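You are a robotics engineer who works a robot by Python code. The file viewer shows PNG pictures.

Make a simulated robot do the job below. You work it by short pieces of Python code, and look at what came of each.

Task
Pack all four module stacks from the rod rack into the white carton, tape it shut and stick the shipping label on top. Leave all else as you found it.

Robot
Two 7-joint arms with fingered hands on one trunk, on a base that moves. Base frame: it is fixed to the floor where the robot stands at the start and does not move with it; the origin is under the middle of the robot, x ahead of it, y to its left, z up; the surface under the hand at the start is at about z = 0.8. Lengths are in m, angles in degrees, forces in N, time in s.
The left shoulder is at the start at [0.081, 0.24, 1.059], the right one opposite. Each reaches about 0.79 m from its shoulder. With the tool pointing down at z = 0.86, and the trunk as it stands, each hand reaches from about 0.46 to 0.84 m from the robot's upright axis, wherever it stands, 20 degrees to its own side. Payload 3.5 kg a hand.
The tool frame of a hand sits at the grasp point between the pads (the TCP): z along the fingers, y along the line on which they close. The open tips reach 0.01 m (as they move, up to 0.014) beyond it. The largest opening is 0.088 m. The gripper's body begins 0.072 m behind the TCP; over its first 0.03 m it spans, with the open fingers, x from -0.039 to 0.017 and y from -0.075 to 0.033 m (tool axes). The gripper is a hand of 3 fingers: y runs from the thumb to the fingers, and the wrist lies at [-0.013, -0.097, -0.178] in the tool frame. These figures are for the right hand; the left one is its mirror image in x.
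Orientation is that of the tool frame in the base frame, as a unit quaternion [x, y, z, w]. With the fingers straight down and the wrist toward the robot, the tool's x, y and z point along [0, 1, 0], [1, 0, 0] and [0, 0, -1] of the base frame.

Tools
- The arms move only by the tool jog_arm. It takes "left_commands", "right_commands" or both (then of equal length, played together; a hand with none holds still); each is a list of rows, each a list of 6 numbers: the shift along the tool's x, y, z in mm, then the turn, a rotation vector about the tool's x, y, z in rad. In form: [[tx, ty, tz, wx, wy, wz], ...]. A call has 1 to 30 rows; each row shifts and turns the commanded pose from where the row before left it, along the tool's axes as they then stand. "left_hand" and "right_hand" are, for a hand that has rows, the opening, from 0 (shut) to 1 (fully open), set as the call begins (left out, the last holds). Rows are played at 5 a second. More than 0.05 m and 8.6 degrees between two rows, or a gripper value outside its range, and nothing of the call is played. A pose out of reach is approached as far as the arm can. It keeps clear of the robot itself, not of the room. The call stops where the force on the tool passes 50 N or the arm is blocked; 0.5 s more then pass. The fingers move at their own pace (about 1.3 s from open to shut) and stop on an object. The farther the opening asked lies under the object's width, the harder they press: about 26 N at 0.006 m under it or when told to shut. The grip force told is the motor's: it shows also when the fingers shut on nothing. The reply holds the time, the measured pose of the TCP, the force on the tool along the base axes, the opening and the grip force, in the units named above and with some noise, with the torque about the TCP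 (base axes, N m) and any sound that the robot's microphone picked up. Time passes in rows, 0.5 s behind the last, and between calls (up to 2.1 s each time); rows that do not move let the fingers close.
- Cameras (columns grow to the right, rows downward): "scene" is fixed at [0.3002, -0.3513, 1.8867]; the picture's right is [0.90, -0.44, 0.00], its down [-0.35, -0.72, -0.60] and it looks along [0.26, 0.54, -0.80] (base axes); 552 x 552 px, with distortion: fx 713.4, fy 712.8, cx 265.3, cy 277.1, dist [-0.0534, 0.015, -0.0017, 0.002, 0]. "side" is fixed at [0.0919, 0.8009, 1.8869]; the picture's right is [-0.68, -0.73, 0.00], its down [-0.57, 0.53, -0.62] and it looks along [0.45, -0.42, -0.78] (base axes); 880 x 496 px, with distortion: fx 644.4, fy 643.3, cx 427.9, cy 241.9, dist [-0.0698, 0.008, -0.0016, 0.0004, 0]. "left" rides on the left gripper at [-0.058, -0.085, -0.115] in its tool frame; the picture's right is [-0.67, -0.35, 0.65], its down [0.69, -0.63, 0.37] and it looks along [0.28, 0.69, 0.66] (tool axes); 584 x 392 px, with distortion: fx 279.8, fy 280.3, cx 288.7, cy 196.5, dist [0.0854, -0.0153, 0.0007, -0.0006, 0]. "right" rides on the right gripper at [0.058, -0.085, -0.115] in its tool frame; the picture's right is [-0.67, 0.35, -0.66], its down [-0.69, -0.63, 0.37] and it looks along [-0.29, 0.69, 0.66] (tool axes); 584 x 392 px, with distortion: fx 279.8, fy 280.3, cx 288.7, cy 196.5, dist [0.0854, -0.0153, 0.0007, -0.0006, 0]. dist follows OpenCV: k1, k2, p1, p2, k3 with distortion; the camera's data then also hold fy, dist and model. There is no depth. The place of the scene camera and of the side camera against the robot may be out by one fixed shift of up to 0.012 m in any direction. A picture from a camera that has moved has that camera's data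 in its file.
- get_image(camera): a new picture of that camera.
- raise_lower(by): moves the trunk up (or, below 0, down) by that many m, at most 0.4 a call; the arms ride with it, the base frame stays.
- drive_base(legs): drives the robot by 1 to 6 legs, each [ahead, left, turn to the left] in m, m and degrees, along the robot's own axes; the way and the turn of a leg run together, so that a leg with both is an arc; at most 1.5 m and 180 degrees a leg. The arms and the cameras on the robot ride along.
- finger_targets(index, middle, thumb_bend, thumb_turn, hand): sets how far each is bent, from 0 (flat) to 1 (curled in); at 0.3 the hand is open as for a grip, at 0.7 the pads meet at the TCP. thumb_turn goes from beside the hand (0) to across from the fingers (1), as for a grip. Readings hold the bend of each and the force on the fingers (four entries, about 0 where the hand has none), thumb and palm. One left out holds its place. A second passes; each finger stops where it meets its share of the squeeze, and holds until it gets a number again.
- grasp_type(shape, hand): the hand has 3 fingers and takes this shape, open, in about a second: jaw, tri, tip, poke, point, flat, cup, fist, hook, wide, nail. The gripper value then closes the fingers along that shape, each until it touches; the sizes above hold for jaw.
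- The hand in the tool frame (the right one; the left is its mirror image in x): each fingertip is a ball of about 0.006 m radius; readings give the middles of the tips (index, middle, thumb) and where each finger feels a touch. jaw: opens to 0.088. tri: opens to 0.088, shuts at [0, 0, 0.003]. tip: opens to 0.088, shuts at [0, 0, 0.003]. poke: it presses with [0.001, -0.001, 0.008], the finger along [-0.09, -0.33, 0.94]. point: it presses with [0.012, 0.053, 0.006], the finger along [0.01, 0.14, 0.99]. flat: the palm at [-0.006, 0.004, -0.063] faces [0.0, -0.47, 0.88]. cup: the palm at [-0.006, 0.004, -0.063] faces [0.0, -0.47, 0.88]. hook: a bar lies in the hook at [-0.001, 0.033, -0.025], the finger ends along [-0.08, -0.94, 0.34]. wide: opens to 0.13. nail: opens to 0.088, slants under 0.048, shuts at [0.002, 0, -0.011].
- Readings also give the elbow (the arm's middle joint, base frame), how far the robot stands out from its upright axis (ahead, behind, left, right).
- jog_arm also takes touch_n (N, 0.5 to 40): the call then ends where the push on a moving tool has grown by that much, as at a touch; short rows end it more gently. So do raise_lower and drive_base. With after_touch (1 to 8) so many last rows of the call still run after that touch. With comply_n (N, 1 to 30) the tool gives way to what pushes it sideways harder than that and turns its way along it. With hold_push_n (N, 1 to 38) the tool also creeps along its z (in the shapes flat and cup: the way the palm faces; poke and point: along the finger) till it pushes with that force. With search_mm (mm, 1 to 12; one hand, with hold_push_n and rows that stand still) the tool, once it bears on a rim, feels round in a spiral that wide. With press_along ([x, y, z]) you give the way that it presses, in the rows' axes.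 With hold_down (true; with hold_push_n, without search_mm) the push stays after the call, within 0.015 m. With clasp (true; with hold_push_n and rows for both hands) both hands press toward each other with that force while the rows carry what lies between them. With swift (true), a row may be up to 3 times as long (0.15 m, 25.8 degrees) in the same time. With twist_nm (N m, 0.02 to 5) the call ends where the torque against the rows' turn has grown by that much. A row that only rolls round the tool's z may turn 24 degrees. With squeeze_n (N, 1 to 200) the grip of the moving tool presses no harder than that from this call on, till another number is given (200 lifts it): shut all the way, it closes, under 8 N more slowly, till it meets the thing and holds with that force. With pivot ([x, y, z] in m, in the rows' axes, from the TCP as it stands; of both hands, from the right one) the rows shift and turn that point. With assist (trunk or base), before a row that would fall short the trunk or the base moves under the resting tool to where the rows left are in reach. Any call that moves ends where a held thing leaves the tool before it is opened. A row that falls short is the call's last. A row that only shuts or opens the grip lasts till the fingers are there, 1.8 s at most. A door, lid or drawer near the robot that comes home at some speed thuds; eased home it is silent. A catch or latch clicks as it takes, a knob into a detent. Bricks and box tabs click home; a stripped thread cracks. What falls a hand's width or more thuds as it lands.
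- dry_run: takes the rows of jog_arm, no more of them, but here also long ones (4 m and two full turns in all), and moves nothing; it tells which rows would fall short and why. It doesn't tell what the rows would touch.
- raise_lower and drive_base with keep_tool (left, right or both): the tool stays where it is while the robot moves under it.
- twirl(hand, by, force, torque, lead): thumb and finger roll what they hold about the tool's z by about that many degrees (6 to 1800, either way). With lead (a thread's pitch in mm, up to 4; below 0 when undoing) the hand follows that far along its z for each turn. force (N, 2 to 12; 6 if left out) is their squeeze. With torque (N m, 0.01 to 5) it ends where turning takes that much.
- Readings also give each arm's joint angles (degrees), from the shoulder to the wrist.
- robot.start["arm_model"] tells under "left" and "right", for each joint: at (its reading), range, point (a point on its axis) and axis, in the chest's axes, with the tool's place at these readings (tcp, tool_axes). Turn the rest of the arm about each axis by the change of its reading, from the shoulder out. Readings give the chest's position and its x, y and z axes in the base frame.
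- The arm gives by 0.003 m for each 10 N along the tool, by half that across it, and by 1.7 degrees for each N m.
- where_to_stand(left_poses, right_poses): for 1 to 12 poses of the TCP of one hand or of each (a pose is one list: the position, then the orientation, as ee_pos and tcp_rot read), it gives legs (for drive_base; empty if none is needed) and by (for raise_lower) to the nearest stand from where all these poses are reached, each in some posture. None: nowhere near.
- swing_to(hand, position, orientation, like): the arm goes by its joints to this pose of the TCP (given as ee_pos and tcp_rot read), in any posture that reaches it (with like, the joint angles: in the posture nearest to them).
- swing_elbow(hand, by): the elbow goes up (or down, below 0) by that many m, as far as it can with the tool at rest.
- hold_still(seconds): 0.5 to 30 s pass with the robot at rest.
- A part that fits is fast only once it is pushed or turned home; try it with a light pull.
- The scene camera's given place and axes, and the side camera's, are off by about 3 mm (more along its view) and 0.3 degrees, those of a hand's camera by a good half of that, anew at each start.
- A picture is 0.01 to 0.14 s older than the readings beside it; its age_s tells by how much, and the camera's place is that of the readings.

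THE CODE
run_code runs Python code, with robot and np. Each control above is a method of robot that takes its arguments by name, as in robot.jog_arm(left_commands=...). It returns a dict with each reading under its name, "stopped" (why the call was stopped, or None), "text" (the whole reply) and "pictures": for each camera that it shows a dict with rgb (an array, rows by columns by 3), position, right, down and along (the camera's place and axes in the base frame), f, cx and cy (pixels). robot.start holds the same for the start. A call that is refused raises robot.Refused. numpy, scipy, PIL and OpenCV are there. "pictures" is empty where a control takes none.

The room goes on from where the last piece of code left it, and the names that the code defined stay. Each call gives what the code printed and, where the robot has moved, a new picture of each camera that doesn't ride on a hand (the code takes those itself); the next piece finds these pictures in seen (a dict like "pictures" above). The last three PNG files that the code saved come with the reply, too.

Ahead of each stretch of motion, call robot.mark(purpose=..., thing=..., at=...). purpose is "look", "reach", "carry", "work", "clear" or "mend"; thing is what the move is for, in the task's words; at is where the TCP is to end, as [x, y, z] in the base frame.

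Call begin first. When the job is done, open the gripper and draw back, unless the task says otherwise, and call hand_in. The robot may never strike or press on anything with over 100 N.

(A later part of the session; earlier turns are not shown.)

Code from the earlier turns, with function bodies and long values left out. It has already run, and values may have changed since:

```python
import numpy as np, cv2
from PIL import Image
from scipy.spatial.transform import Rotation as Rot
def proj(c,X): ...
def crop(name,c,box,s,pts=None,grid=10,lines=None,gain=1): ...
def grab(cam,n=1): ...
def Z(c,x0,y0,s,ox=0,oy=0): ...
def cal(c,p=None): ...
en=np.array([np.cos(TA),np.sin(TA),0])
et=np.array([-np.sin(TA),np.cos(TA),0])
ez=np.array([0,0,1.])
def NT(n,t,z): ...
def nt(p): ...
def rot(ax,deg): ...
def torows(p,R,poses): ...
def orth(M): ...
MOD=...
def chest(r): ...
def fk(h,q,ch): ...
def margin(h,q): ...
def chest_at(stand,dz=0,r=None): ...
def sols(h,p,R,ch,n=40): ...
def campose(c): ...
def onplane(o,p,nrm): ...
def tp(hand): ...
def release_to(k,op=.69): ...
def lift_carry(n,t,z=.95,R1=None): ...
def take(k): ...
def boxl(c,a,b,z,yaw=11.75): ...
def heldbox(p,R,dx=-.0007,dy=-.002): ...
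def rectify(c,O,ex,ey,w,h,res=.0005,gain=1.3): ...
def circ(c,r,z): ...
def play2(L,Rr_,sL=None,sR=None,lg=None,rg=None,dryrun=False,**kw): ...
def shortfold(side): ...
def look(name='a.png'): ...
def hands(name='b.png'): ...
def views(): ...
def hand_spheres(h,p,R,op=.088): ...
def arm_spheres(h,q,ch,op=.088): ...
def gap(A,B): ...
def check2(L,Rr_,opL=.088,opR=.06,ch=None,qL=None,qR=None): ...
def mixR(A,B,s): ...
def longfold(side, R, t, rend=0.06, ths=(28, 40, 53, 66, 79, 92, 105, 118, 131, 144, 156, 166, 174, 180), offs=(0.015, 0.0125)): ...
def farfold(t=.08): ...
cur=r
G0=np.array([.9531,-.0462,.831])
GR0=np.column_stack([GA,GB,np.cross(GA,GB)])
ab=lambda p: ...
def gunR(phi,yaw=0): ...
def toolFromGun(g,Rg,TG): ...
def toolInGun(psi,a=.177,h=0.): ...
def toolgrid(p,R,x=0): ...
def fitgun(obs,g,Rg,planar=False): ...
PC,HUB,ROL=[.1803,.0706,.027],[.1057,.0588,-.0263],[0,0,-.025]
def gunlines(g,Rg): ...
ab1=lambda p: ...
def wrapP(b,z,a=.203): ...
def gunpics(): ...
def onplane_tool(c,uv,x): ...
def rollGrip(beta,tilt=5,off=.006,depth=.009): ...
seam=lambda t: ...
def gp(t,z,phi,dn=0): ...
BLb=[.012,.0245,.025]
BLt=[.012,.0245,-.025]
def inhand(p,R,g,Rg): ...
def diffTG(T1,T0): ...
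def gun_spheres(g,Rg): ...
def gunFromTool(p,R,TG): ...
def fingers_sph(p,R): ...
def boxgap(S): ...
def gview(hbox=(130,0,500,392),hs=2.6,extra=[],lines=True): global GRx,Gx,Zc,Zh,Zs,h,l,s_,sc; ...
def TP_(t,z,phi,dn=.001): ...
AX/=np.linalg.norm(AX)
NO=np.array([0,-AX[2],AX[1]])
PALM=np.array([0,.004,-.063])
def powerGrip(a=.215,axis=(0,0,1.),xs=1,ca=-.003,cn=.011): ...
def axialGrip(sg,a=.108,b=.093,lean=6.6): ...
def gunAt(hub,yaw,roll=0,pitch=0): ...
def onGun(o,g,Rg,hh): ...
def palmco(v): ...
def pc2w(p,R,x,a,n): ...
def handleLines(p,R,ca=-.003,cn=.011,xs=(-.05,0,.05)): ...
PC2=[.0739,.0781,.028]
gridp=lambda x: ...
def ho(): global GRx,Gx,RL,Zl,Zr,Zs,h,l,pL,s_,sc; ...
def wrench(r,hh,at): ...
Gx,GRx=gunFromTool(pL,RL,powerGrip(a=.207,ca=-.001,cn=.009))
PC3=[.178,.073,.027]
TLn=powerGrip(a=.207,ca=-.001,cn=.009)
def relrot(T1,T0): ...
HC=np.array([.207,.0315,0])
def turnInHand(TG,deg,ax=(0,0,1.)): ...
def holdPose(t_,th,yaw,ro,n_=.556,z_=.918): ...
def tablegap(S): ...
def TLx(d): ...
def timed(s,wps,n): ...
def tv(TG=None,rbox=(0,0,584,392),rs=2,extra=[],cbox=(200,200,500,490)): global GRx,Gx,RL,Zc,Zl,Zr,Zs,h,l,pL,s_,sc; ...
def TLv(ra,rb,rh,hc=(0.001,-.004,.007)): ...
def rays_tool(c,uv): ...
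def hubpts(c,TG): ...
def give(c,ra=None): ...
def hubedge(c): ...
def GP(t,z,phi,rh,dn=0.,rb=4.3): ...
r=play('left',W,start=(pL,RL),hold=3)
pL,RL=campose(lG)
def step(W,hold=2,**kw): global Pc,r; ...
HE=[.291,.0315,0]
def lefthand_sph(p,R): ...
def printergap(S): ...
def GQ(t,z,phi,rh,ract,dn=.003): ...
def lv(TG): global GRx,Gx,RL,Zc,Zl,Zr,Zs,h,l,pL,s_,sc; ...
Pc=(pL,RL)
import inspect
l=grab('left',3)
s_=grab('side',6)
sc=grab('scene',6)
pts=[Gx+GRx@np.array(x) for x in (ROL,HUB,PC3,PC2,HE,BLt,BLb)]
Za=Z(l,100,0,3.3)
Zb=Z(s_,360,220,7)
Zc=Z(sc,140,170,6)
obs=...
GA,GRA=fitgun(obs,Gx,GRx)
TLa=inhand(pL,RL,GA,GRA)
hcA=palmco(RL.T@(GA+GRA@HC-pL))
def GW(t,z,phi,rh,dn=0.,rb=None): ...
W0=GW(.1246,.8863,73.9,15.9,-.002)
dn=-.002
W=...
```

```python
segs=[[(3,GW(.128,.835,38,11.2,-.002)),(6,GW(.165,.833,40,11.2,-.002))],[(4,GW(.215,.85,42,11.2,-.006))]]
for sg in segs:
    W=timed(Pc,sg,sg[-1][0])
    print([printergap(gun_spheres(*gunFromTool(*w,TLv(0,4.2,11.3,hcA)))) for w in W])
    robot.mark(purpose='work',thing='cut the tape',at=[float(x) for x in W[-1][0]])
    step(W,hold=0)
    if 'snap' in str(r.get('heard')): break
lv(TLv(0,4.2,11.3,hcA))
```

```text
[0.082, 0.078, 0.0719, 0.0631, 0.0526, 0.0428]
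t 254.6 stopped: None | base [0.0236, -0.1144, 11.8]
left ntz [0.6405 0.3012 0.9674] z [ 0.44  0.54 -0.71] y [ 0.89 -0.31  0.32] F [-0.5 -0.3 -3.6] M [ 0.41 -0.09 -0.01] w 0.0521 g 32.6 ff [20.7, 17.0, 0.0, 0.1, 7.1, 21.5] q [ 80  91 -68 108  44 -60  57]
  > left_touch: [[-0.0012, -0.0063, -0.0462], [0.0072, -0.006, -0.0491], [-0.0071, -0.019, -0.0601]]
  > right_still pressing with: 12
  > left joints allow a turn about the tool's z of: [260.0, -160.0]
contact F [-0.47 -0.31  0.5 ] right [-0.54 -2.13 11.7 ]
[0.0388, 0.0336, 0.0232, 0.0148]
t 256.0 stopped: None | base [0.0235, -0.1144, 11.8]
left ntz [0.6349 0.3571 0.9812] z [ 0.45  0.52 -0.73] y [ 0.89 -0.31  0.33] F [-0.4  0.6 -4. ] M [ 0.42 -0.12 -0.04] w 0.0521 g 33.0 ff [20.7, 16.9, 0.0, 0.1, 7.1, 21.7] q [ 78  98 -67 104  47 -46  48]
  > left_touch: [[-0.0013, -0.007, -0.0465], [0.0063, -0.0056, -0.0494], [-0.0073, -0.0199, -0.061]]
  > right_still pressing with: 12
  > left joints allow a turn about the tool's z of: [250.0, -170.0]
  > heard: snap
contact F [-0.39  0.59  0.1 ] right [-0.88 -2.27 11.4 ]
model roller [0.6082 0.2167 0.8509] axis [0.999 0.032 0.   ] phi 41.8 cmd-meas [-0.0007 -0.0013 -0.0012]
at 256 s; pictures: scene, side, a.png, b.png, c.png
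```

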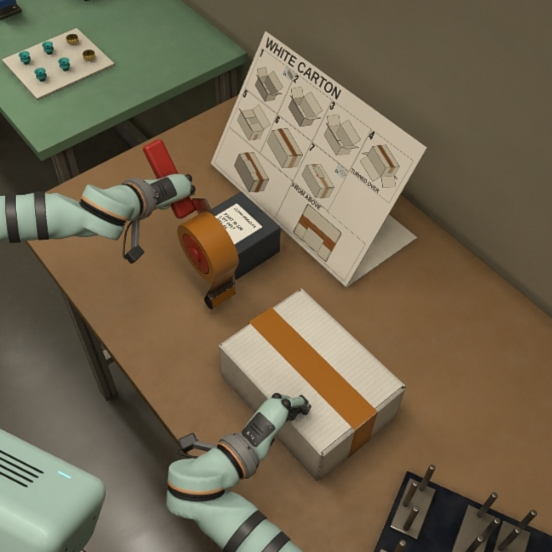

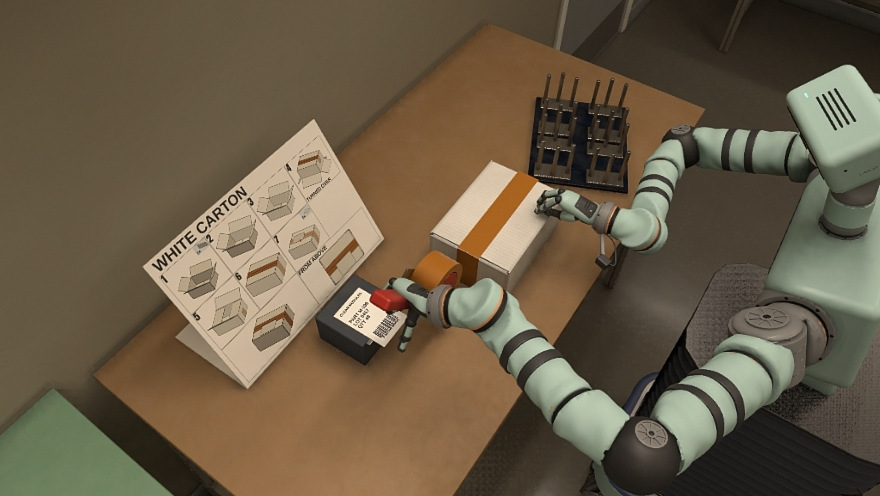

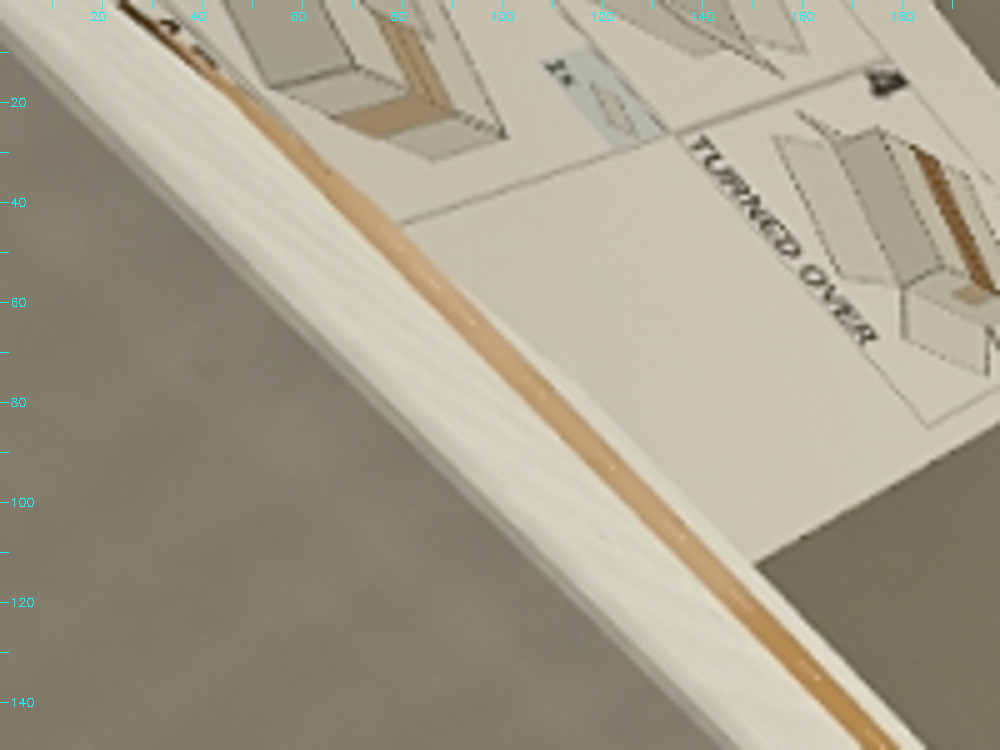

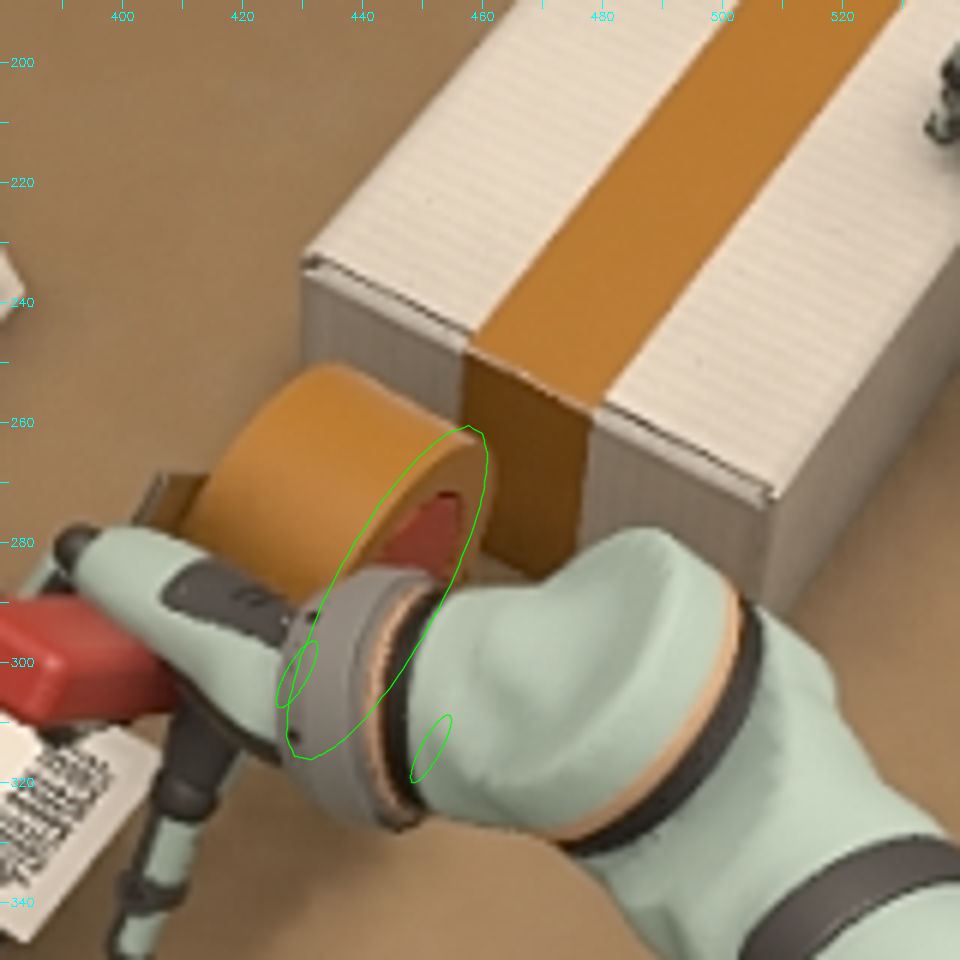

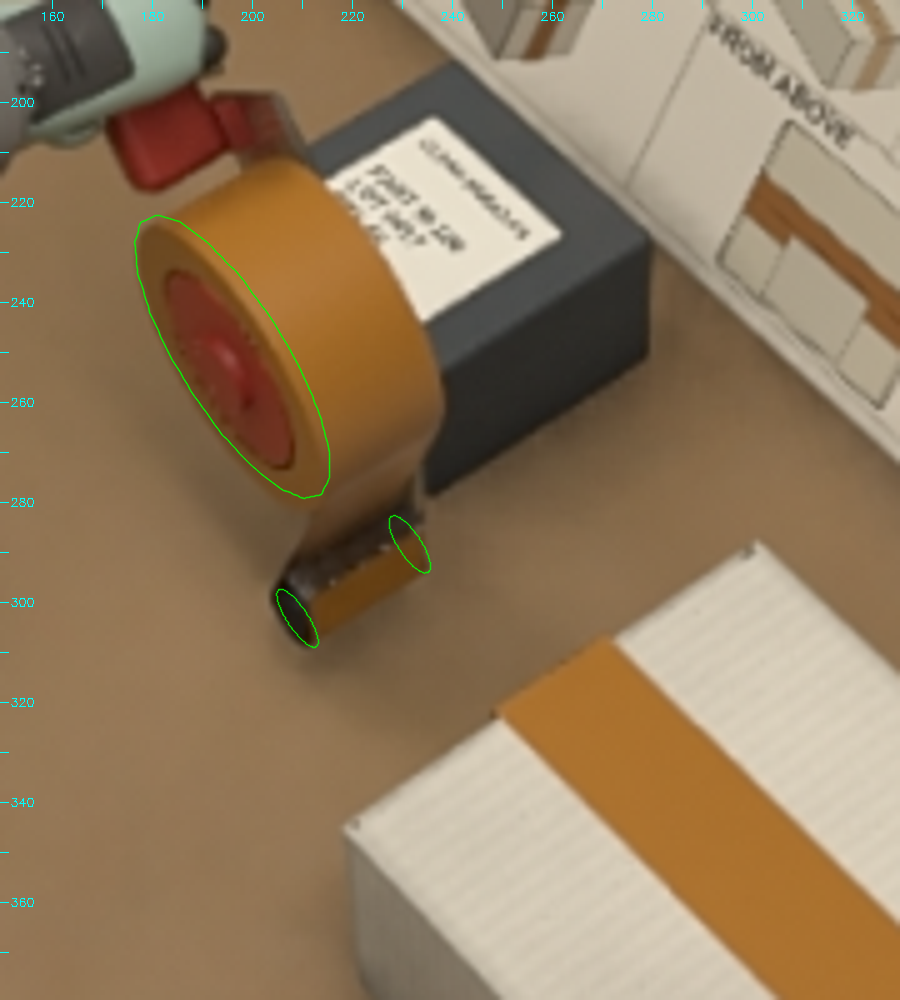

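```python
print(nt(G0),nt(GR0.T),PALM,AX,NO,TLn)
print([ (h_,MOD[h_]['rng'].round().tolist()) for h_ in MOD])
```

```text
[ 0.9239 -0.2385  0.831 ] [[ 0.117  -0.9931  0.    ]
 [-0.9931 -0.117   0.    ]
 [ 0.      0.     -1.    ]] [ 0.     0.004 -0.063] [0.     0.8821 0.4711] [ 0.     -0.4711  0.8821] (array([ 0.207 , -0.017 ,  0.0272]), array([[ 1.    ,  0.    ,  0.    ],
       [ 0.    ,  0.4711, -0.8821],
       [ 0.    ,  0.8821,  0.4711]]))
[('left', [[-66.0, 170.0], [-23.0, 147.0], [-147.0, 147.0], [2.0, 144.0], [-164.0, 164.0], [-164.0, 164.0], [-172.0, 172.0]]), ('right', [[-66.0, 170.0], [-23.0, 147.0], [-147.0, 147.0], [2.0, 144.0], [-164.0, 164.0], [-164.0, 164.0], [-172.0, 172.0]])]
at 256 s; pictures: none, as the robot has not moved
```

```python
def flatR(psi):
    A=en*np.cos(np.radians(psi))+et*np.sin(np.radians(psi));hh=-ez;return np.column_stack([A,np.cross(hh,A),hh])
HUB0=np.array([.1057,.0588,0])
def flatAt(n,t,psi,z=.906):
    Rg=flatR(psi);return NT(n,t,z+.031)-Rg@HUB0,Rg
TLf=TLv(0,3,9,hcA)
ch0=chest(cur);qL=np.array(cur['left_joint angles']);qR=np.array(cur['right_joint angles'])
for stand in [None,(.08,-.14,11.8),(.155,-.145,11.8)]:
  ch=ch0 if stand is None else chest_at(stand)
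  print('stand',stand)
  for psi,(n,t) in [(-90,(.60,-.075)),(-110,(.60,-.08)),(-135,(.575,-.085)),(-160,(.585,-.04)),(-180,(.588,-.02))]:
    g,Rg=flatAt(n,t,psi);P=toolFromGun(g,Rg,TLf)
    S=sols('left',*P,ch,30);S=sorted(S,key=lambda q:-margin('left',q))
    PR=toolFromGun(g,Rg,rollGrip(55,5,.006,.011));SR=sorted(sols('right',*PR,ch,20),key=lambda q:np.abs(q-qR).sum())
    print(psi,nt(P[0]).round(3),'L',[(np.round(q).astype(int).tolist()) for q in S[:3]]);print('      R',[(np.round(q).astype(int).tolist()) for q in SR[:3]])
```

```text
stand None
-90 [ 0.675 -0.164  0.906] L [[112, 12, -87, 49, -129, 92, 44], [123, 10, -111, 49, 125, -77, -87], [95, 4, -43, 48, 73, -116, -82]]
      R [[93, 28, -50, 80, 91, -98, 61], [113, 36, -83, 81, 104, -70, 58], [145, 24, -136, 80, 152, -30, 23]]
-110 [ 0.64  -0.189  0.906] L [[120, 20, -100, 69, 110, -73, -94], [79, -5, -20, 68, 57, -130, -101], [139, 10, -133, 69, -64, 47, 44]]
      R [[112, 34, -80, 82, 98, -84, 86], [78, -9, -4, 81, 51, -139, 68], [78, -19, 9, 81, 113, 136, 134]]
-135 [ 0.565 -0.201  0.906] L [[116, 32, -92, 94, 100, -71, -105], [120, 31, -98, 94, -113, 65, 39], [92, 26, -62, 94, 93, -102, -101]]
      R [[91, 18, -46, 84, 94, -141, 129], [114, 30, -80, 85, 103, -105, 123], [76, -18, -2, 83, 41, -154, 96]]
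-160 [ 0.527 -0.141  0.906] L [[75, 35, -45, 109, 100, -109, -130], [129, 46, -114, 110, -93, 40, 15], [64, 18, -26, 108, 101, -139, -124]]
      R [[111, 11, -69, 60, 108, -131, 149], [90, -18, -5, 59, 44, -158, 132], [128, 13, -99, 60, 124, -104, 139]]
-180 [ 0.499 -0.095  0.906] L [[74, 49, -46, 113, -129, 99, -39], [136, 53, -127, 114, -61, 30, -32], [72, 47, -42, 113, 111, -103, -157]]
      R [[107, -19, -1, 28, 43, -148, 150], [133, -7, -128, 28, 161, -109, 141], [130, -5, -115, 29, -106, 114, -109]]
stand (0.08, -0.14, 11.8)
-90 [ 0.675 -0.164  0.906] L [[107, 25, -79, 82, 103, -106, -57], [119, 25, -96, 82, -124, 89, 66], [89, 16, -53, 82, 95, -135, -52]]
      R [[70, -20, -2, 96, 64, -157, 65], [72, -4, -16, 96, 135, 152, 132], [70, -21, -1, 96, 106, 157, 107]]
-110 [ 0.64  -0.189  0.906] L [[109, 30, -82, 95, 100, -95, -71], [99, 27, -70, 95, -153, 109, 41], [73, 5, -35, 94, 89, -155, -66]]
      R [[85, 17, -41, 97, 93, -138, 110], [123, 35, -91, 99, 101, -80, 103], [69, -21, -7, 96, 57, -162, 85]]
-135 [ 0.565 -0.201  0.906] L [[84, 27, -56, 114, 97, -121, -82], [141, 31, -117, 114, 96, -44, -90], [144, 29, -120, 114, -104, 40, 69]]
      R [[108, 27, -70, 99, 110, -126, 146], [128, 30, -92, 99, 111, -97, 137], [165, 10, -138, 98, 139, -41, 105]]
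-160 [ 0.527 -0.141  0.906] L [[138, 50, -120, 129, 89, -35, -122], [87, 52, -64, 129, -135, 90, 8], [119, 56, -99, 130, -117, 56, 28]]
      R [[140, 12, -107, 76, 134, -96, 149], [131, 14, -94, 76, -124, 111, -94]]
-180 [ 0.499 -0.095  0.906] L [[51, 30, -19, 132, 129, -150, -124], [70, 59, -46, 133, 110, -95, -148], [111, 70, -94, 134, -104, 54, -9]]
      R [[134, 2, -100, 56, 144, -119, 169]]
stand (0.155, -0.145, 11.8)
-90 [ 0.675 -0.164  0.906] L [[118, 29, -91, 101, 109, -98, -43], [85, 18, -54, 100, 160, 156, 22], [84, 17, -52, 100, 115, -160, -21]]
      R [[81, 16, -40, 112, 101, -140, 103], [77, 10, -35, 111, 157, 151, 160], [168, 18, -138, 112, -55, 11, -129]]
-110 [ 0.64  -0.189  0.906] L [[98, 28, -70, 111, 103, -119, -50], [132, 29, -104, 111, -117, 72, 80], [110, 31, -83, 111, -141, 101, 63]]
      R [[95, 24, -56, 112, 105, -133, 130]]
-135 [ 0.565 -0.201  0.906] L [[85, 26, -60, 127, 104, -130, -61], [144, 30, -113, 128, 89, -50, -70], [139, 32, -108, 128, -120, 57, 80]]
      R [[116, 26, -75, 111, 119, -125, 162], [168, 16, -125, 111, 127, -49, 126], [130, 28, -88, 111, -129, 104, -92]]
-160 [ 0.527 -0.141  0.906] L []
      R [[153, 10, -112, 89, 141, -85, 154], [116, 11, -72, 90, 137, -149, -166], [147, 12, -105, 90, -99, 94, -76]]
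-180 [ 0.499 -0.095  0.906] L [[-55, 144, 74, 141, -103, 47, 2]]
      R [[119, 3, -74, 73, 152, -159, -145], [129, 5, -86, 73, -133, 134, -84]]
at 256 s; pictures: none, as the robot has not moved
```

```python
def gpar(hub,phi,kap,yaw):
    Rg=rot(ez,yaw)@rot(et,kap)@gunR(phi,0);return hub-Rg@HUB0,Rg
pL,RL=tp('left');TL1=TLv(0,4.2,11.3,hcA);g0,Rg0=gunFromTool(pL,RL,TL1);hub0=g0+Rg0@HUB0;print(nt(hub0))
sm=lambda x:(lambda y:y*y*(3-2*y))(np.clip(x,0,1))
def carry1(N=30):
    L=[];G=[];e=np.concatenate([[.35,.75],np.ones(N-4),[.75,.35]]);U=np.cumsum(e)/e.sum()
    hub1=NT(.575,-.085,.937+.05)
    for u in U:
        v=np.clip((u-.04)/.96,0,1)
        s=sm(u*1.0)*.6+u*.4
        hub=hub0+(hub1-hub0)*s+ez*(.105*np.sin(np.pi*u**.62))-en*.03*np.sin(np.pi*u)
        g,Rg=gpar(hub,41.8+(-90-41.8)*v,90*v,1.7+(-45-1.7)*v)
        TG=TLv(0,4.2-1.2*u,11.3-3.3*u,hcA);L.append(toolFromGun(g,Rg,TG));G.append((g,Rg))
    return L,G
L,G=carry1()
sL=(pL,RL);sR=tp('right')
gC,RgC=flatAt(.575,-.085,-135);TR=rollGrip(55,5,.006,.011);PRp=toolFromGun(gC,RgC,TR)
Rwait=(NT(.56,-.40,1.04),rot(ez,10)@PRp[1])
Rr=timed(sR,[(3,(sR[0]+NT(-.01,-.01,.045),sR[1])),(16,Rwait)],16)
print(np.abs(np.array(torows(*sL,L))).max(0),[round(np.degrees(np.linalg.norm(x[3:])),1) for x in torows(*sL,L)])
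print('gun-box',[boxgap(gun_spheres(*g)) for g in G]);print('printer',[printergap(gun_spheres(*g)) for g in G[:8]])
qa,qb=check2(L,Rr,opR=.13)
for i in range(0,30,3): print(i,np.round(qa[i]).astype(int),nt(L[i][0]).round(3),nt(fk('left',qa[i],ch0)[2][3]).round(2),np.round(qb[i]).astype(int),gap(gun_spheres(*G[i]),arm_spheres('right',qb[i],ch0,.13)))
play2(L,Rr,sL,sR,dryrun=True);
```

```text
[0.6073 0.2434 0.9689]
[15.9813 23.4454 23.9845  0.0504  0.1     0.102 ] [np.float64(0.2), np.float64(0.1), np.float64(6.1), np.float64(6.3), np.float64(6.4), np.float64(6.5), np.float64(6.6), np.float64(6.6), np.float64(6.7), np.float64(6.8), np.float64(6.8), np.float64(6.9), np.float64(7.0), np.float64(7.0), np.float64(7.1), np.float64(7.1), np.float64(7.2), np.float64(7.2), np.float64(7.3), np.float64(7.3), np.float64(7.3), np.float64(7.4), np.float64(7.4), np.float64(7.4), np.float64(7.4), np.float64(7.5), np.float64(7.5), np.float64(7.5), np.float64(5.6), np.float64(2.6)]
gun-box [0.0855, 0.0819, 0.0866, 0.0916, 0.0963, 0.1004, 0.1038, 0.1066, 0.1089, 0.1106, 0.1118, 0.1126, 0.1125, 0.1116, 0.1101, 0.1081, 0.1059, 0.1037, 0.1006, 0.0964, 0.092, 0.0875, 0.0828, 0.078, 0.0729, 0.0675, 0.0621, 0.0568, 0.0528, 0.051]
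printer [0.0282, 0.0361, 0.0455, 0.0572, 0.0693, 0.0812, 0.0924, 0.1029]
err 0.0 0.0 margin 41 18 gap (0.112, 13, 14) at 26 qL [ 106.   32.  -71.   93.  103.  -93. -104.] qR [  92.   80.  -50.  104.  114. -104.   78.]
0 [ 80  98 -67 103  52 -48  44] [0.634 0.356 1.006] [0.2  0.39 1.13] [  77   21  -69  110   20 -119  118] (0.225, 7, 3)
3 [ 92  95 -64 101  71 -64  24] [0.633 0.331 1.075] [0.22 0.38 1.15] [  71   22  -56  118   25 -121  106] (0.239, 7, 3)
6 [102  86 -64  97  81 -82   9] [0.642 0.282 1.12 ] [0.26 0.36 1.16] [  65   25  -35  125   45 -129   96] (0.274, 7, 14)
9 [109  76 -66  95  86 -93  -2] [0.653 0.216 1.14 ] [0.3  0.32 1.17] [  66   34  -21  125   75 -140   99] (0.289, 6, 14)
12 [113  65 -69  93  88 -99 -13] [0.663 0.137 1.14 ] [0.34 0.28 1.18] [  74   59  -25  117   97 -125   97] (0.311, 6, 14)
15 [ 115   55  -72   92   90 -101  -26] [0.666 0.051 1.122] [0.36 0.23 1.18] [  80   73  -31  103  114 -119   84] (0.314, 18, 14)
18 [116  46 -74  91  91 -99 -40] [ 0.659 -0.034  1.091] [0.38 0.19 1.17] [  84   76  -37  103  114 -113   81] (0.229, 18, 14)
21 [114  39 -74  91  92 -97 -56] [ 0.64  -0.109  1.052] [0.39 0.15 1.16] [  87   78  -42  104  114 -109   80] (0.168, 18, 14)
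24 [112  34 -74  92  94 -94 -75] [ 0.612 -0.166  1.009] [0.4  0.13 1.14] [  89   79  -45  104  114 -107   79] (0.148, 18, 14)
27 [108  32 -72  93 100 -93 -96] [ 0.578 -0.197  0.969] [0.41 0.13 1.12] [  91   80  -48  104  114 -105   79] (0.155, 18, 2)
every row is in reach
left fingertips at the last pose, as now bent (base frame): [[0.561, -0.069, 0.983], [0.555, -0.076, 0.983], [0.615, -0.097, 1.011]]
right fingertips at the last pose, as now bent (base frame): [[0.628, -0.273, 1.034], [0.632, -0.288, 1.033], [0.63, -0.28, 1.037]]
at 256 s; pictures: scene, side
```

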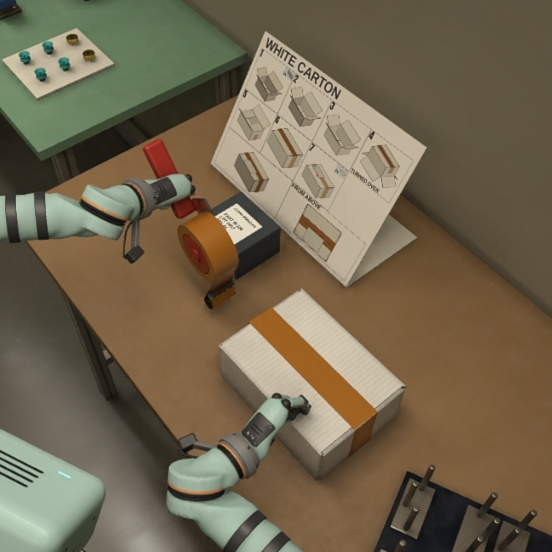

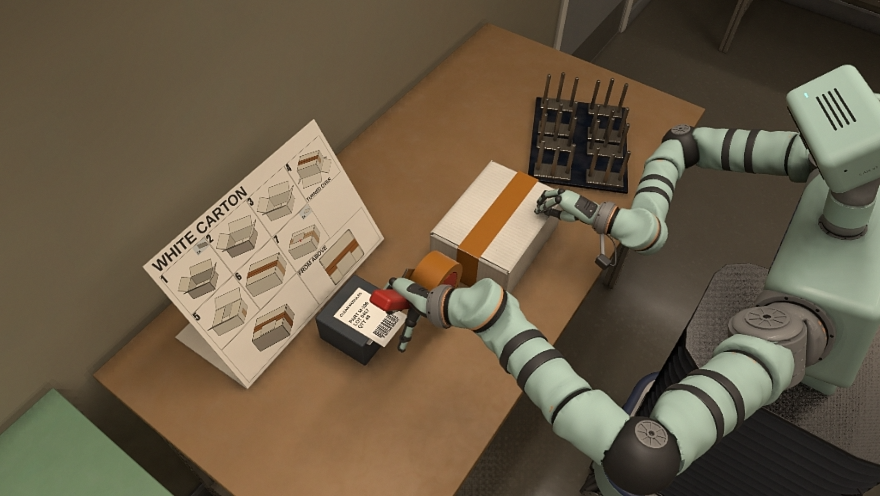

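```python
robot.mark(purpose='carry',thing='tape gun, on its way back to its place',at=[float(x) for x in L[-1][0]])
r=play2(L,Rr,sL,sR,rg=1.0);Pc=L[-1];PcR=Rr[-1]
h=grab('right',2);sc=grab('scene',3);s_=grab('side',6);l=grab('left',2)
pL,RL=campose(l);Gx,GRx=gunFromTool(pL,RL,TLv(0,3,8,hcA))
pts=[Gx+GRx@np.array(x) for x in (ROL,HUB,PC3,PC2,HE,BLt,BLb)]
crop('a.png',cal(s_),(430,230,510,310),12,gain=1.5,grid=5)
crop('b.png',cal(s_),(460,130,640,280),6,gain=1.3,pts=pts,lines=gunlines(Gx,GRx)[2:3]);crop('c.png',cal(sc),(250,350,420,550),5,gain=1.2,pts=pts,lines=gunlines(Gx,GRx)[2:3])
```

```text
t 263.3 stopped: None | base [0.0235, -0.1144, 11.8]
left ntz [ 0.5645 -0.2037  0.9543] z [ 0.72 -0.52 -0.47] y [-0.35  0.32 -0.88] F [-0.4 -0.  -4.4] M [-0.45  0.05  0.02] w 0.053 g 33.8 ff [29.9, 15.4, 0.0, 0.1, 6.2, 15.9] q [ 107   32  -71   94  104  -93 -103]
right ntz [ 0.559  -0.3998  1.0386] z [-0.1 -0.  -1. ] y [ 1.   -0.01 -0.1 ] F [-0.6 -0.3  0. ] M [ 0.03 -0.01  0.  ] w 0.1294 g 0.0 ff [0.1, 0.0, 0.1, 0.0, 0.0, 0.1] q [  75   66  -19  104  117 -134   91]
  > left_touch: [[-0.009, 0.0185, -0.0594], [0.0058, -0.0073, -0.0487], [-0.0072, -0.0181, -0.0609]]
  > left joints allow a turn about the tool's z of: [190.0, -180.0]
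  > right joints allow a turn about the tool's z of: [100.0, -80.0]
at 263 s; pictures: scene, side, a.png, b.png, c.png
```

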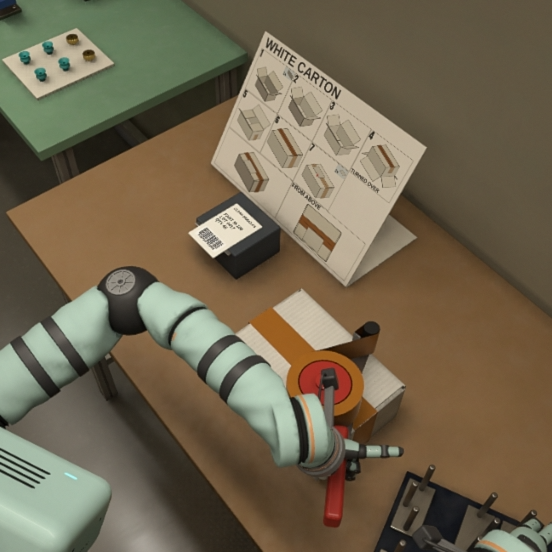

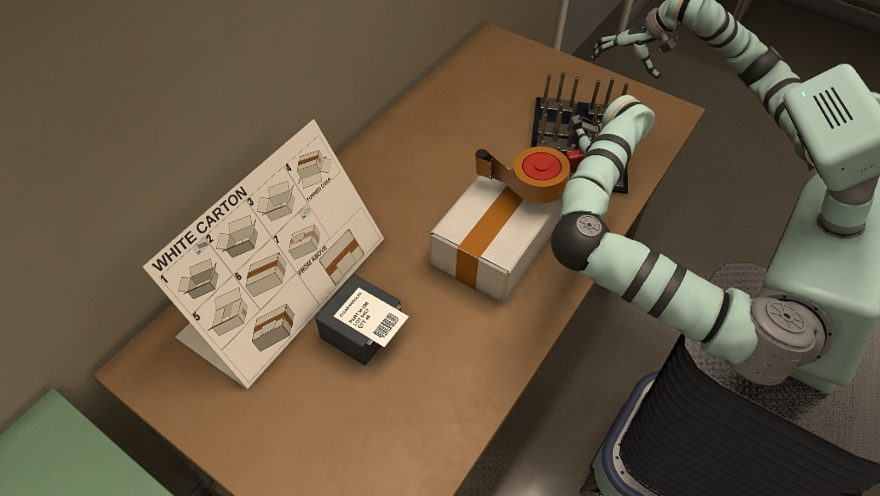

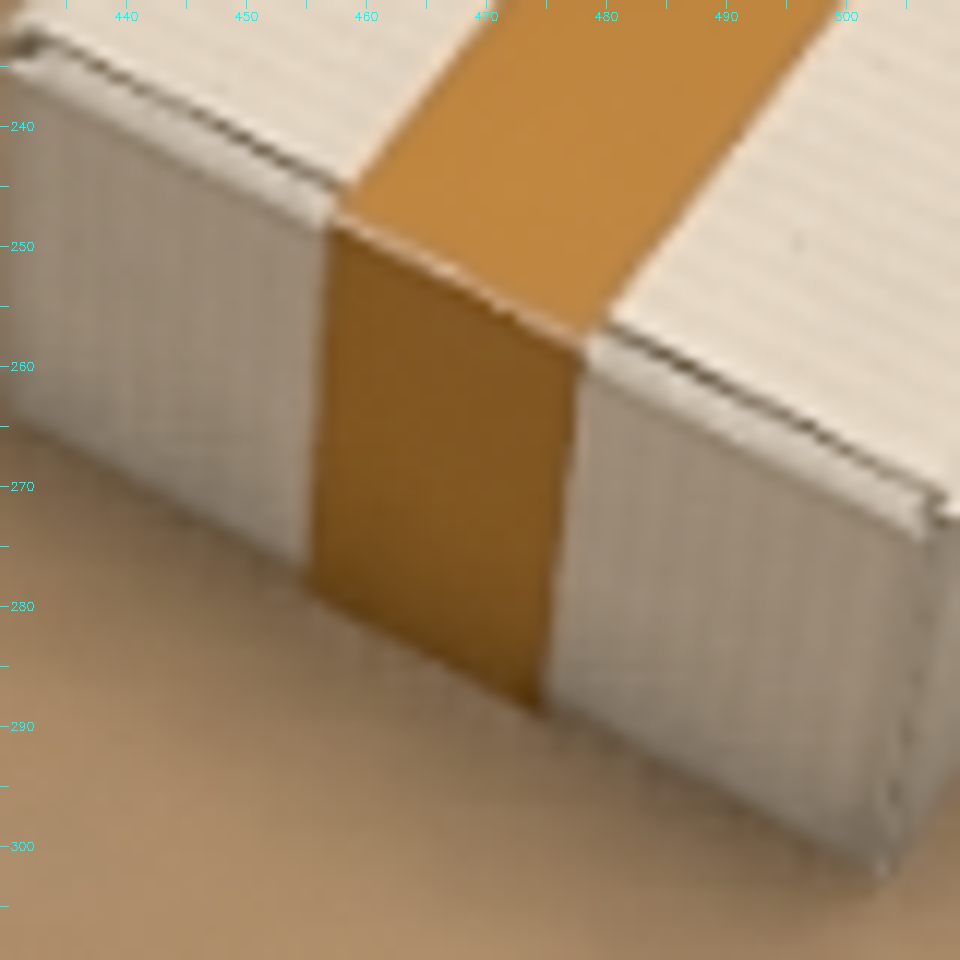

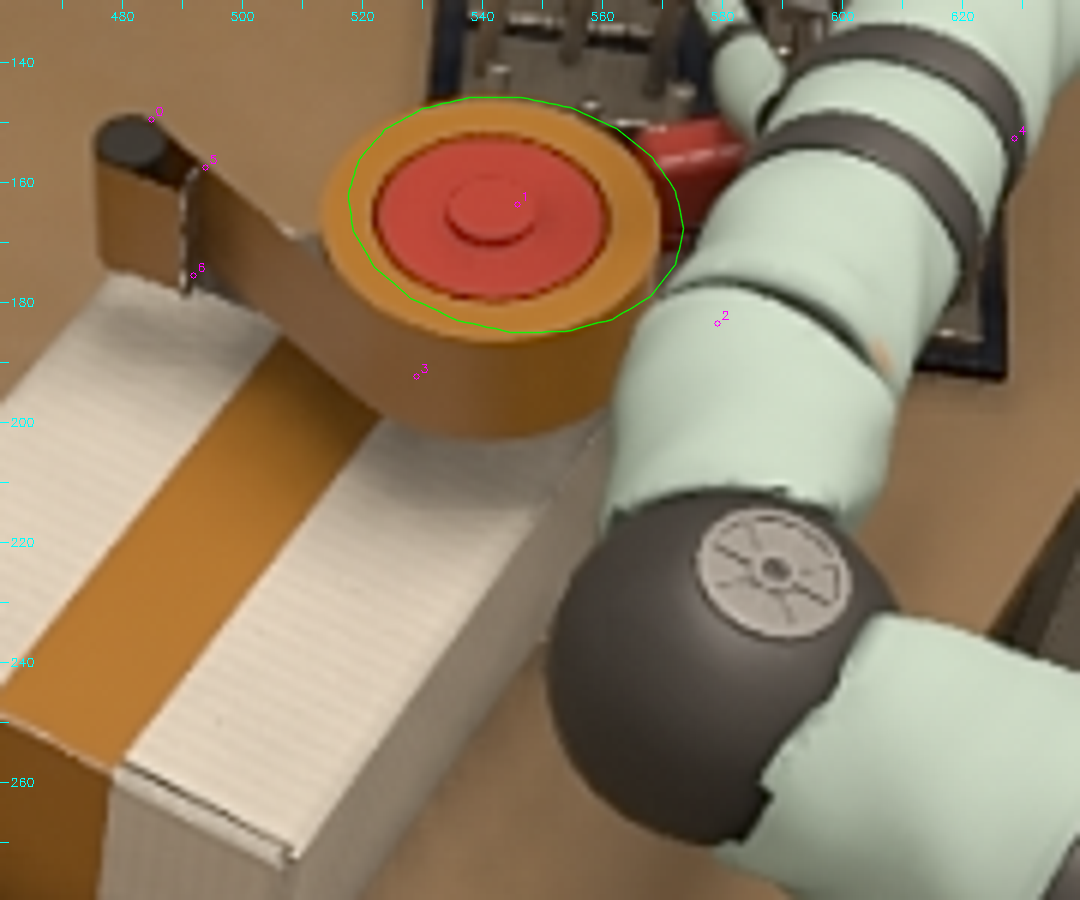

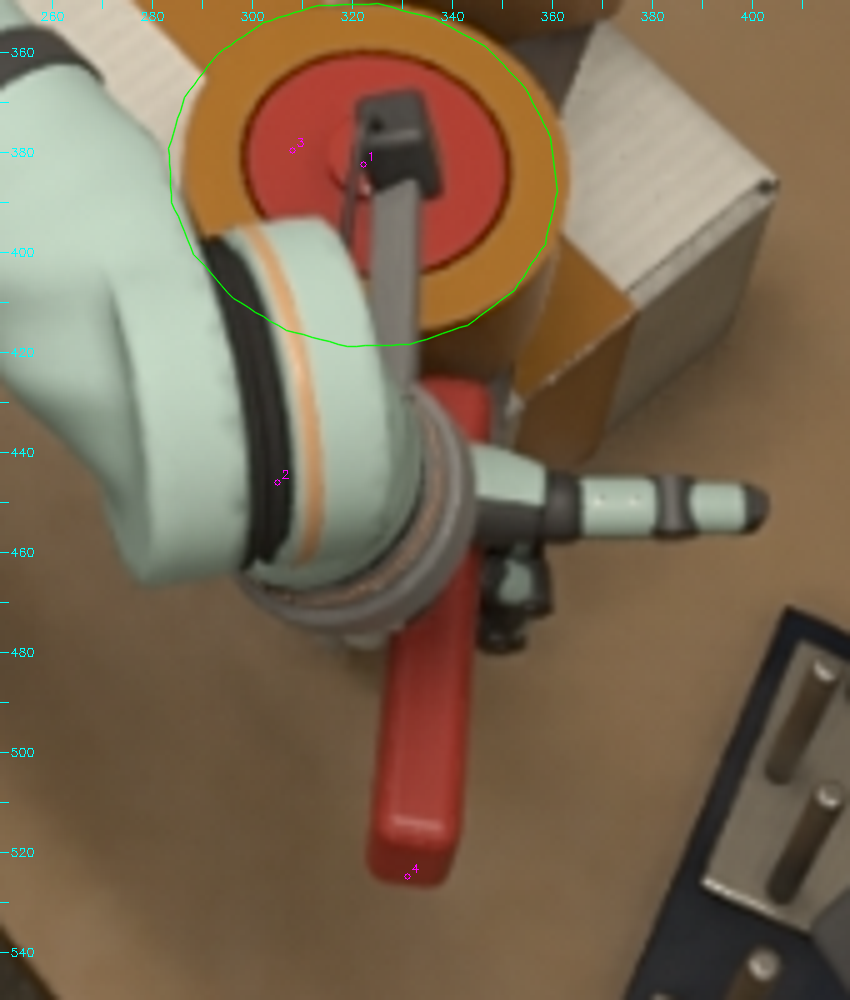

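```python
s2=cal(grab('side',30));A_=np.asarray(s2['rgb'],float)
from scipy.ndimage import map_coordinates
def samp(c,P,img):
    uv=proj(c,np.array(P));return map_coordinates(img,[uv[:,1],uv[:,0]],order=3)
Bl=A_[...,2]
def edges(c,img,fn):
    d=np.linspace(-.045,.045,181);v=samp(c,[fn(x) for x in d],img)
    ins=np.median(v[np.abs(d)<.015]);out=[]
    for sg in(-1,1):
        o=np.median(v[(d*sg>.034)]);m=(d*sg>.012)&(d*sg<.036)
        f=np.clip((o-v[m])/(o-ins),-.5,1.5);out.append(sg*(np.abs(d[m]).min()-.00025+f.sum()*.0005))
    return np.round([out[0]*1e3,out[1]*1e3,(out[0]+out[1])*500,(out[1]-out[0])*1e3],1)
for z in np.arange(.898,.805,-.006): print('wall z %.3f'%z,edges(s2,Bl,lambda x:NT(seam(.111)+x,.1115+x*.03,z)))
for t in np.arange(.10,-.05,-.012): print('top t %.3f'%t,edges(s2,Bl,lambda x:NT(seam(t)+x,t+x*.03,.906)))
a=A_[240:300,440:500].sum(2);g=np.clip((a-120)/(175-120),0,1)*255
Image.fromarray(g.astype(np.uint8)).resize((900,900),Image.BICUBIC).save('c.png')
```

```text
wall z 0.898 [-22.2  26.2   2.   48.4]
wall z 0.892 [-21.7  26.    2.1  47.7]
wall z 0.886 [-21.9  26.    2.1  47.9]
wall z 0.880 [-21.9  26.1   2.1  47.9]
wall z 0.874 [-22.   25.9   1.9  48. ]
wall z 0.868 [-21.8  26.2   2.2  48. ]
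wall z 0.862 [-21.9  26.1   2.1  48. ]
wall z 0.856 [-22.1  25.9   1.9  48. ]
wall z 0.850 [-22.2  25.6   1.7  47.8]
wall z 0.844 [-21.8  25.5   1.9  47.3]
wall z 0.838 [-21.6  25.7   2.1  47.3]
wall z 0.832 [-21.9  25.2   1.7  47.2]
wall z 0.826 [-22.   25.7   1.8  47.7]
wall z 0.820 [-22.2  25.4   1.6  47.7]
wall z 0.814 [-22.4  25.3   1.5  47.7]
wall z 0.808 [-22.9  25.8   1.4  48.7]
top t 0.100 [-22.8  24.4   0.8  47.2]
top t 0.088 [-22.9  24.6   0.8  47.5]
top t 0.076 [-23.   24.6   0.8  47.5]
top t 0.064 [-23.1  24.6   0.7  47.7]
top t 0.052 [-22.7  24.4   0.8  47.1]
top t 0.040 [-22.7  24.4   0.9  47.1]
top t 0.028 [-22.7  24.3   0.8  47. ]
top t 0.016 [-22.8  24.4   0.8  47.2]
top t 0.004 [-22.9  24.2   0.7  47.1]
top t -0.008 [-23.   24.5   0.7  47.5]
top t -0.020 [-23.1  24.2   0.5  47.4]
top t -0.032 [-22.5  24.1   0.8  46.6]
top t -0.044 [-22.8  23.9   0.6  46.7]
at 263 s; pictures: c.png
```

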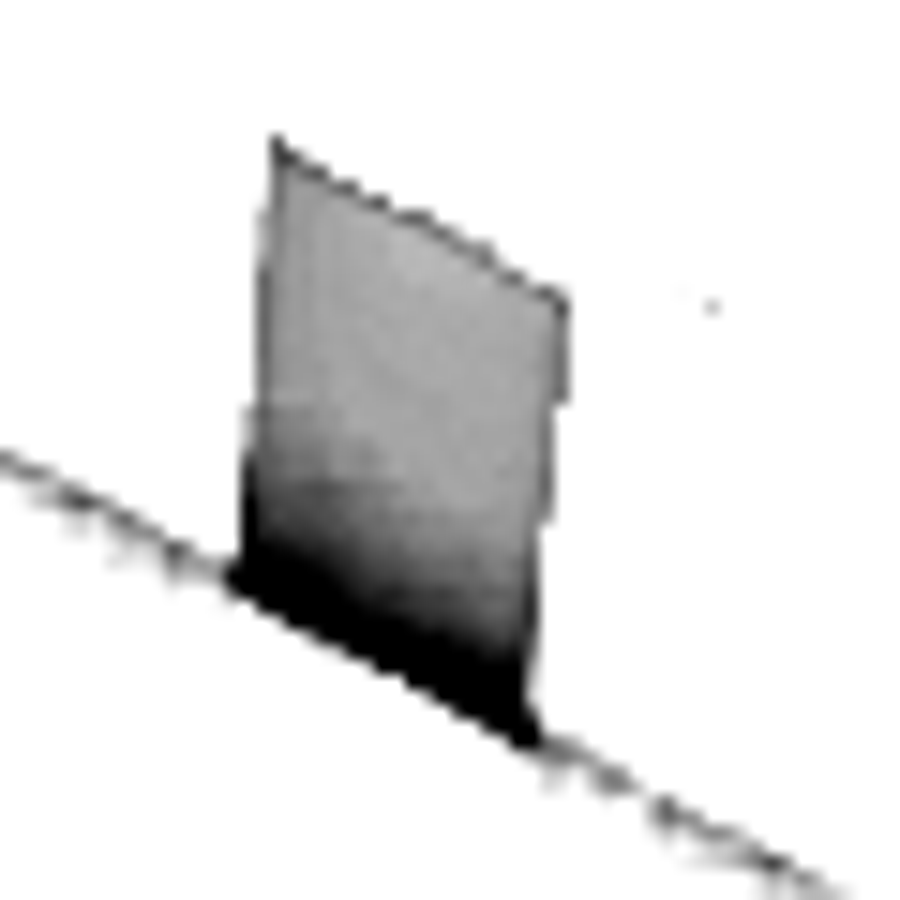

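```python
Zb=Z(s_,460,130,6);Zc=Z(sc,250,350,5)
crop('a.png',cal(l),(100,0,400,200),3.3,gain=1.3,grid=20,pts=pts)
crop('b.png',cal(sc),(280,305,420,435),7,gain=1.3,pts=pts)
crop('c.png',cal(h),(0,0,584,392),1.8,gain=1.2,grid=50,pts=pts)
```

```text
at 263 s; pictures: a.png, b.png, c.png
```

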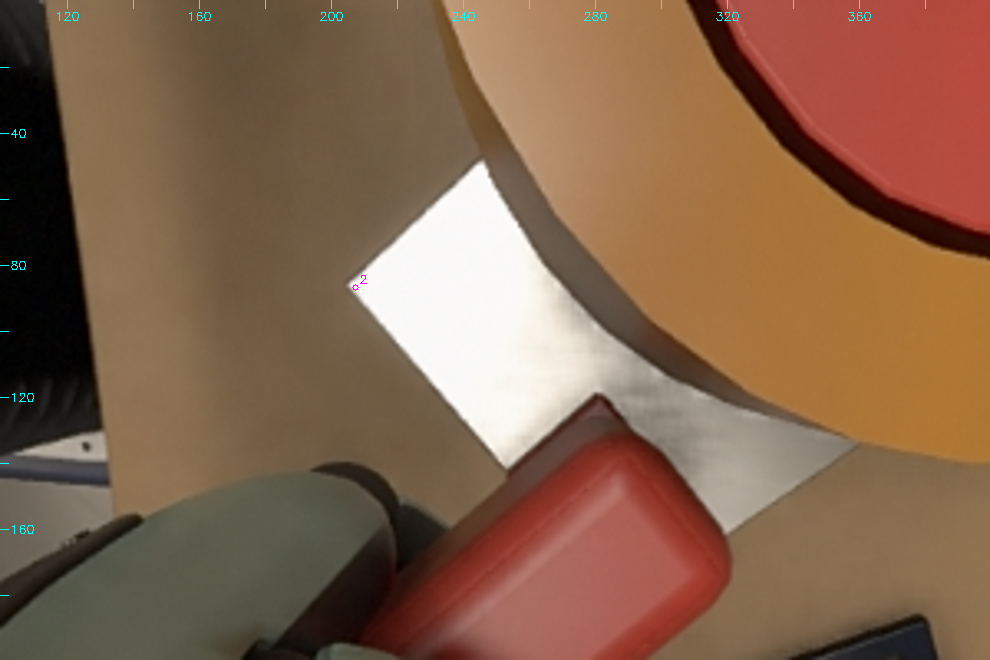

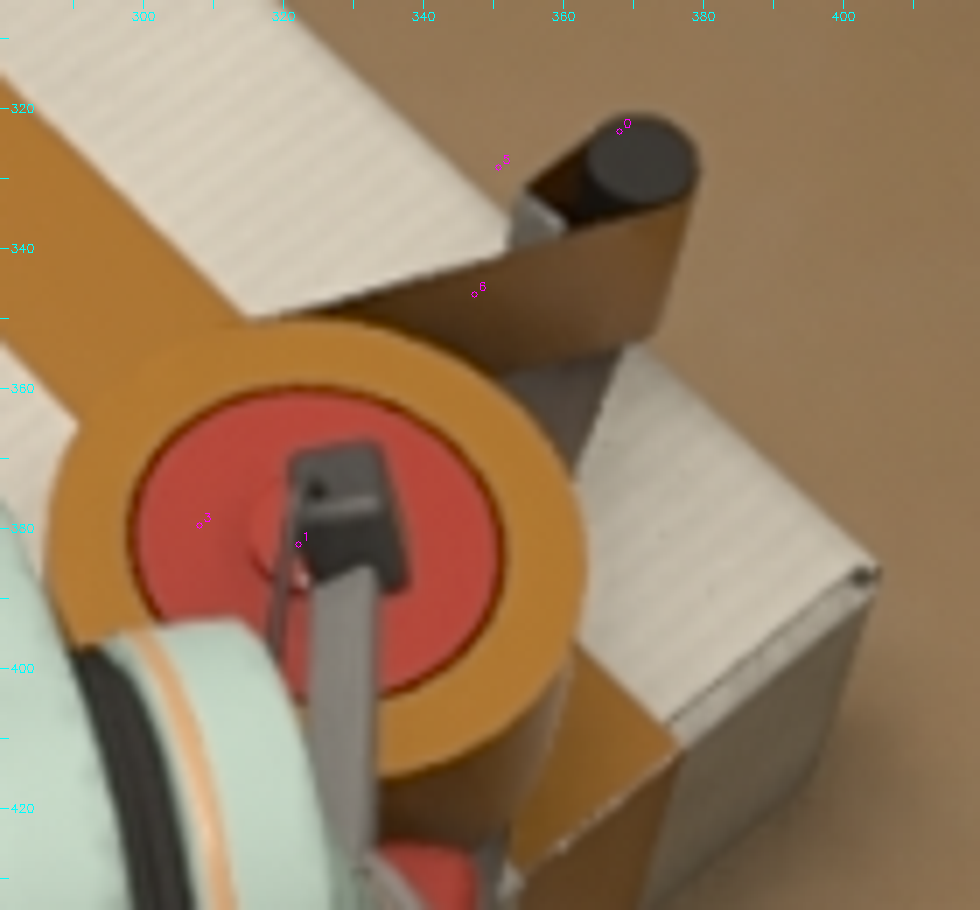

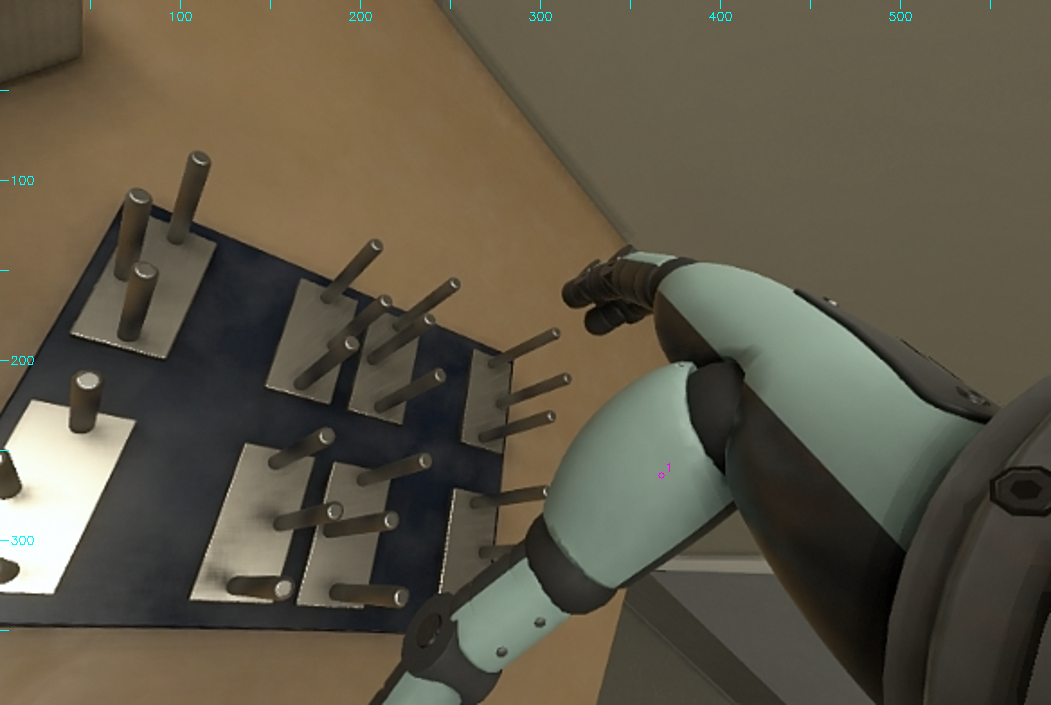

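```python
Za=Z(l,100,0,3.3);Zd=Z(sc,280,305,7)
FC=[.1057,.0588,-.023]
obs=[(Za(347,286),PC3),(Zb(132,143),ROL),(Zb(492,207),HUB),(Zb(492,219),FC),(Zb(185,292),BLb),(Zd(641,160),ROL),(Zd(317,548),FC),(Zc(408,855),HE),(Zd(526,191),BLt)]
GA,GRA=fitgun(obs,Gx,GRx);TLa=inhand(pL,RL,GA,GRA)
print('roller',nt(GA),'hub',nt(GA+GRA@HUB0),'h',nt(GRA[:,2]).round(3),'A',nt(GRA[:,0]).round(3),'rel',relrot(TLa,TLn),palmco(RL.T@(GA+GRA@HC-pL)))
print('tilt',np.degrees(np.arccos(-GRA[2,2])))
for p_ in [(0,0,.031),(.178,.073,.031),(.074,.078,.031),(.17,.02,.031)]: print(nt(GA+GRA@np.array(p_)))
gl=gunlines(GA,GRA)
crop('b.png',cal(s_),(460,130,640,280),6,gain=1.3,lines=gl);crop('c.png',cal(sc),(250,300,420,540),4.4,gain=1.2,lines=gl)
crop('a.png',cal(l),(0,0,584,392),1.8,gain=1.3,grid=50,lines=gl)
```

```text
px res [ 0.8 -0.3  0.8 -0.2  1.  -0.4  1.  -1.1  1.1  0.5 -0.2  0.9 -0.  -0.4 -0.2 -0.7 -0.8  0.3]
roller [ 0.6929 -0.0536  0.968 ] hub [ 0.5765 -0.0837  0.9807] h [-0.101 -0.032 -0.994] A [-0.719 -0.688  0.095] rel [-2.9  8.   9.4] [ 0.001  -0.0099  0.0095]
tilt 6.059089842725106
[ 0.6898 -0.0545  0.9372]
[ 0.5116 -0.1241  0.9574]
[ 0.583  -0.0489  0.9478]
[ 0.5537 -0.157   0.9542]
at 263 s; pictures: b.png, c.png, a.png
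```

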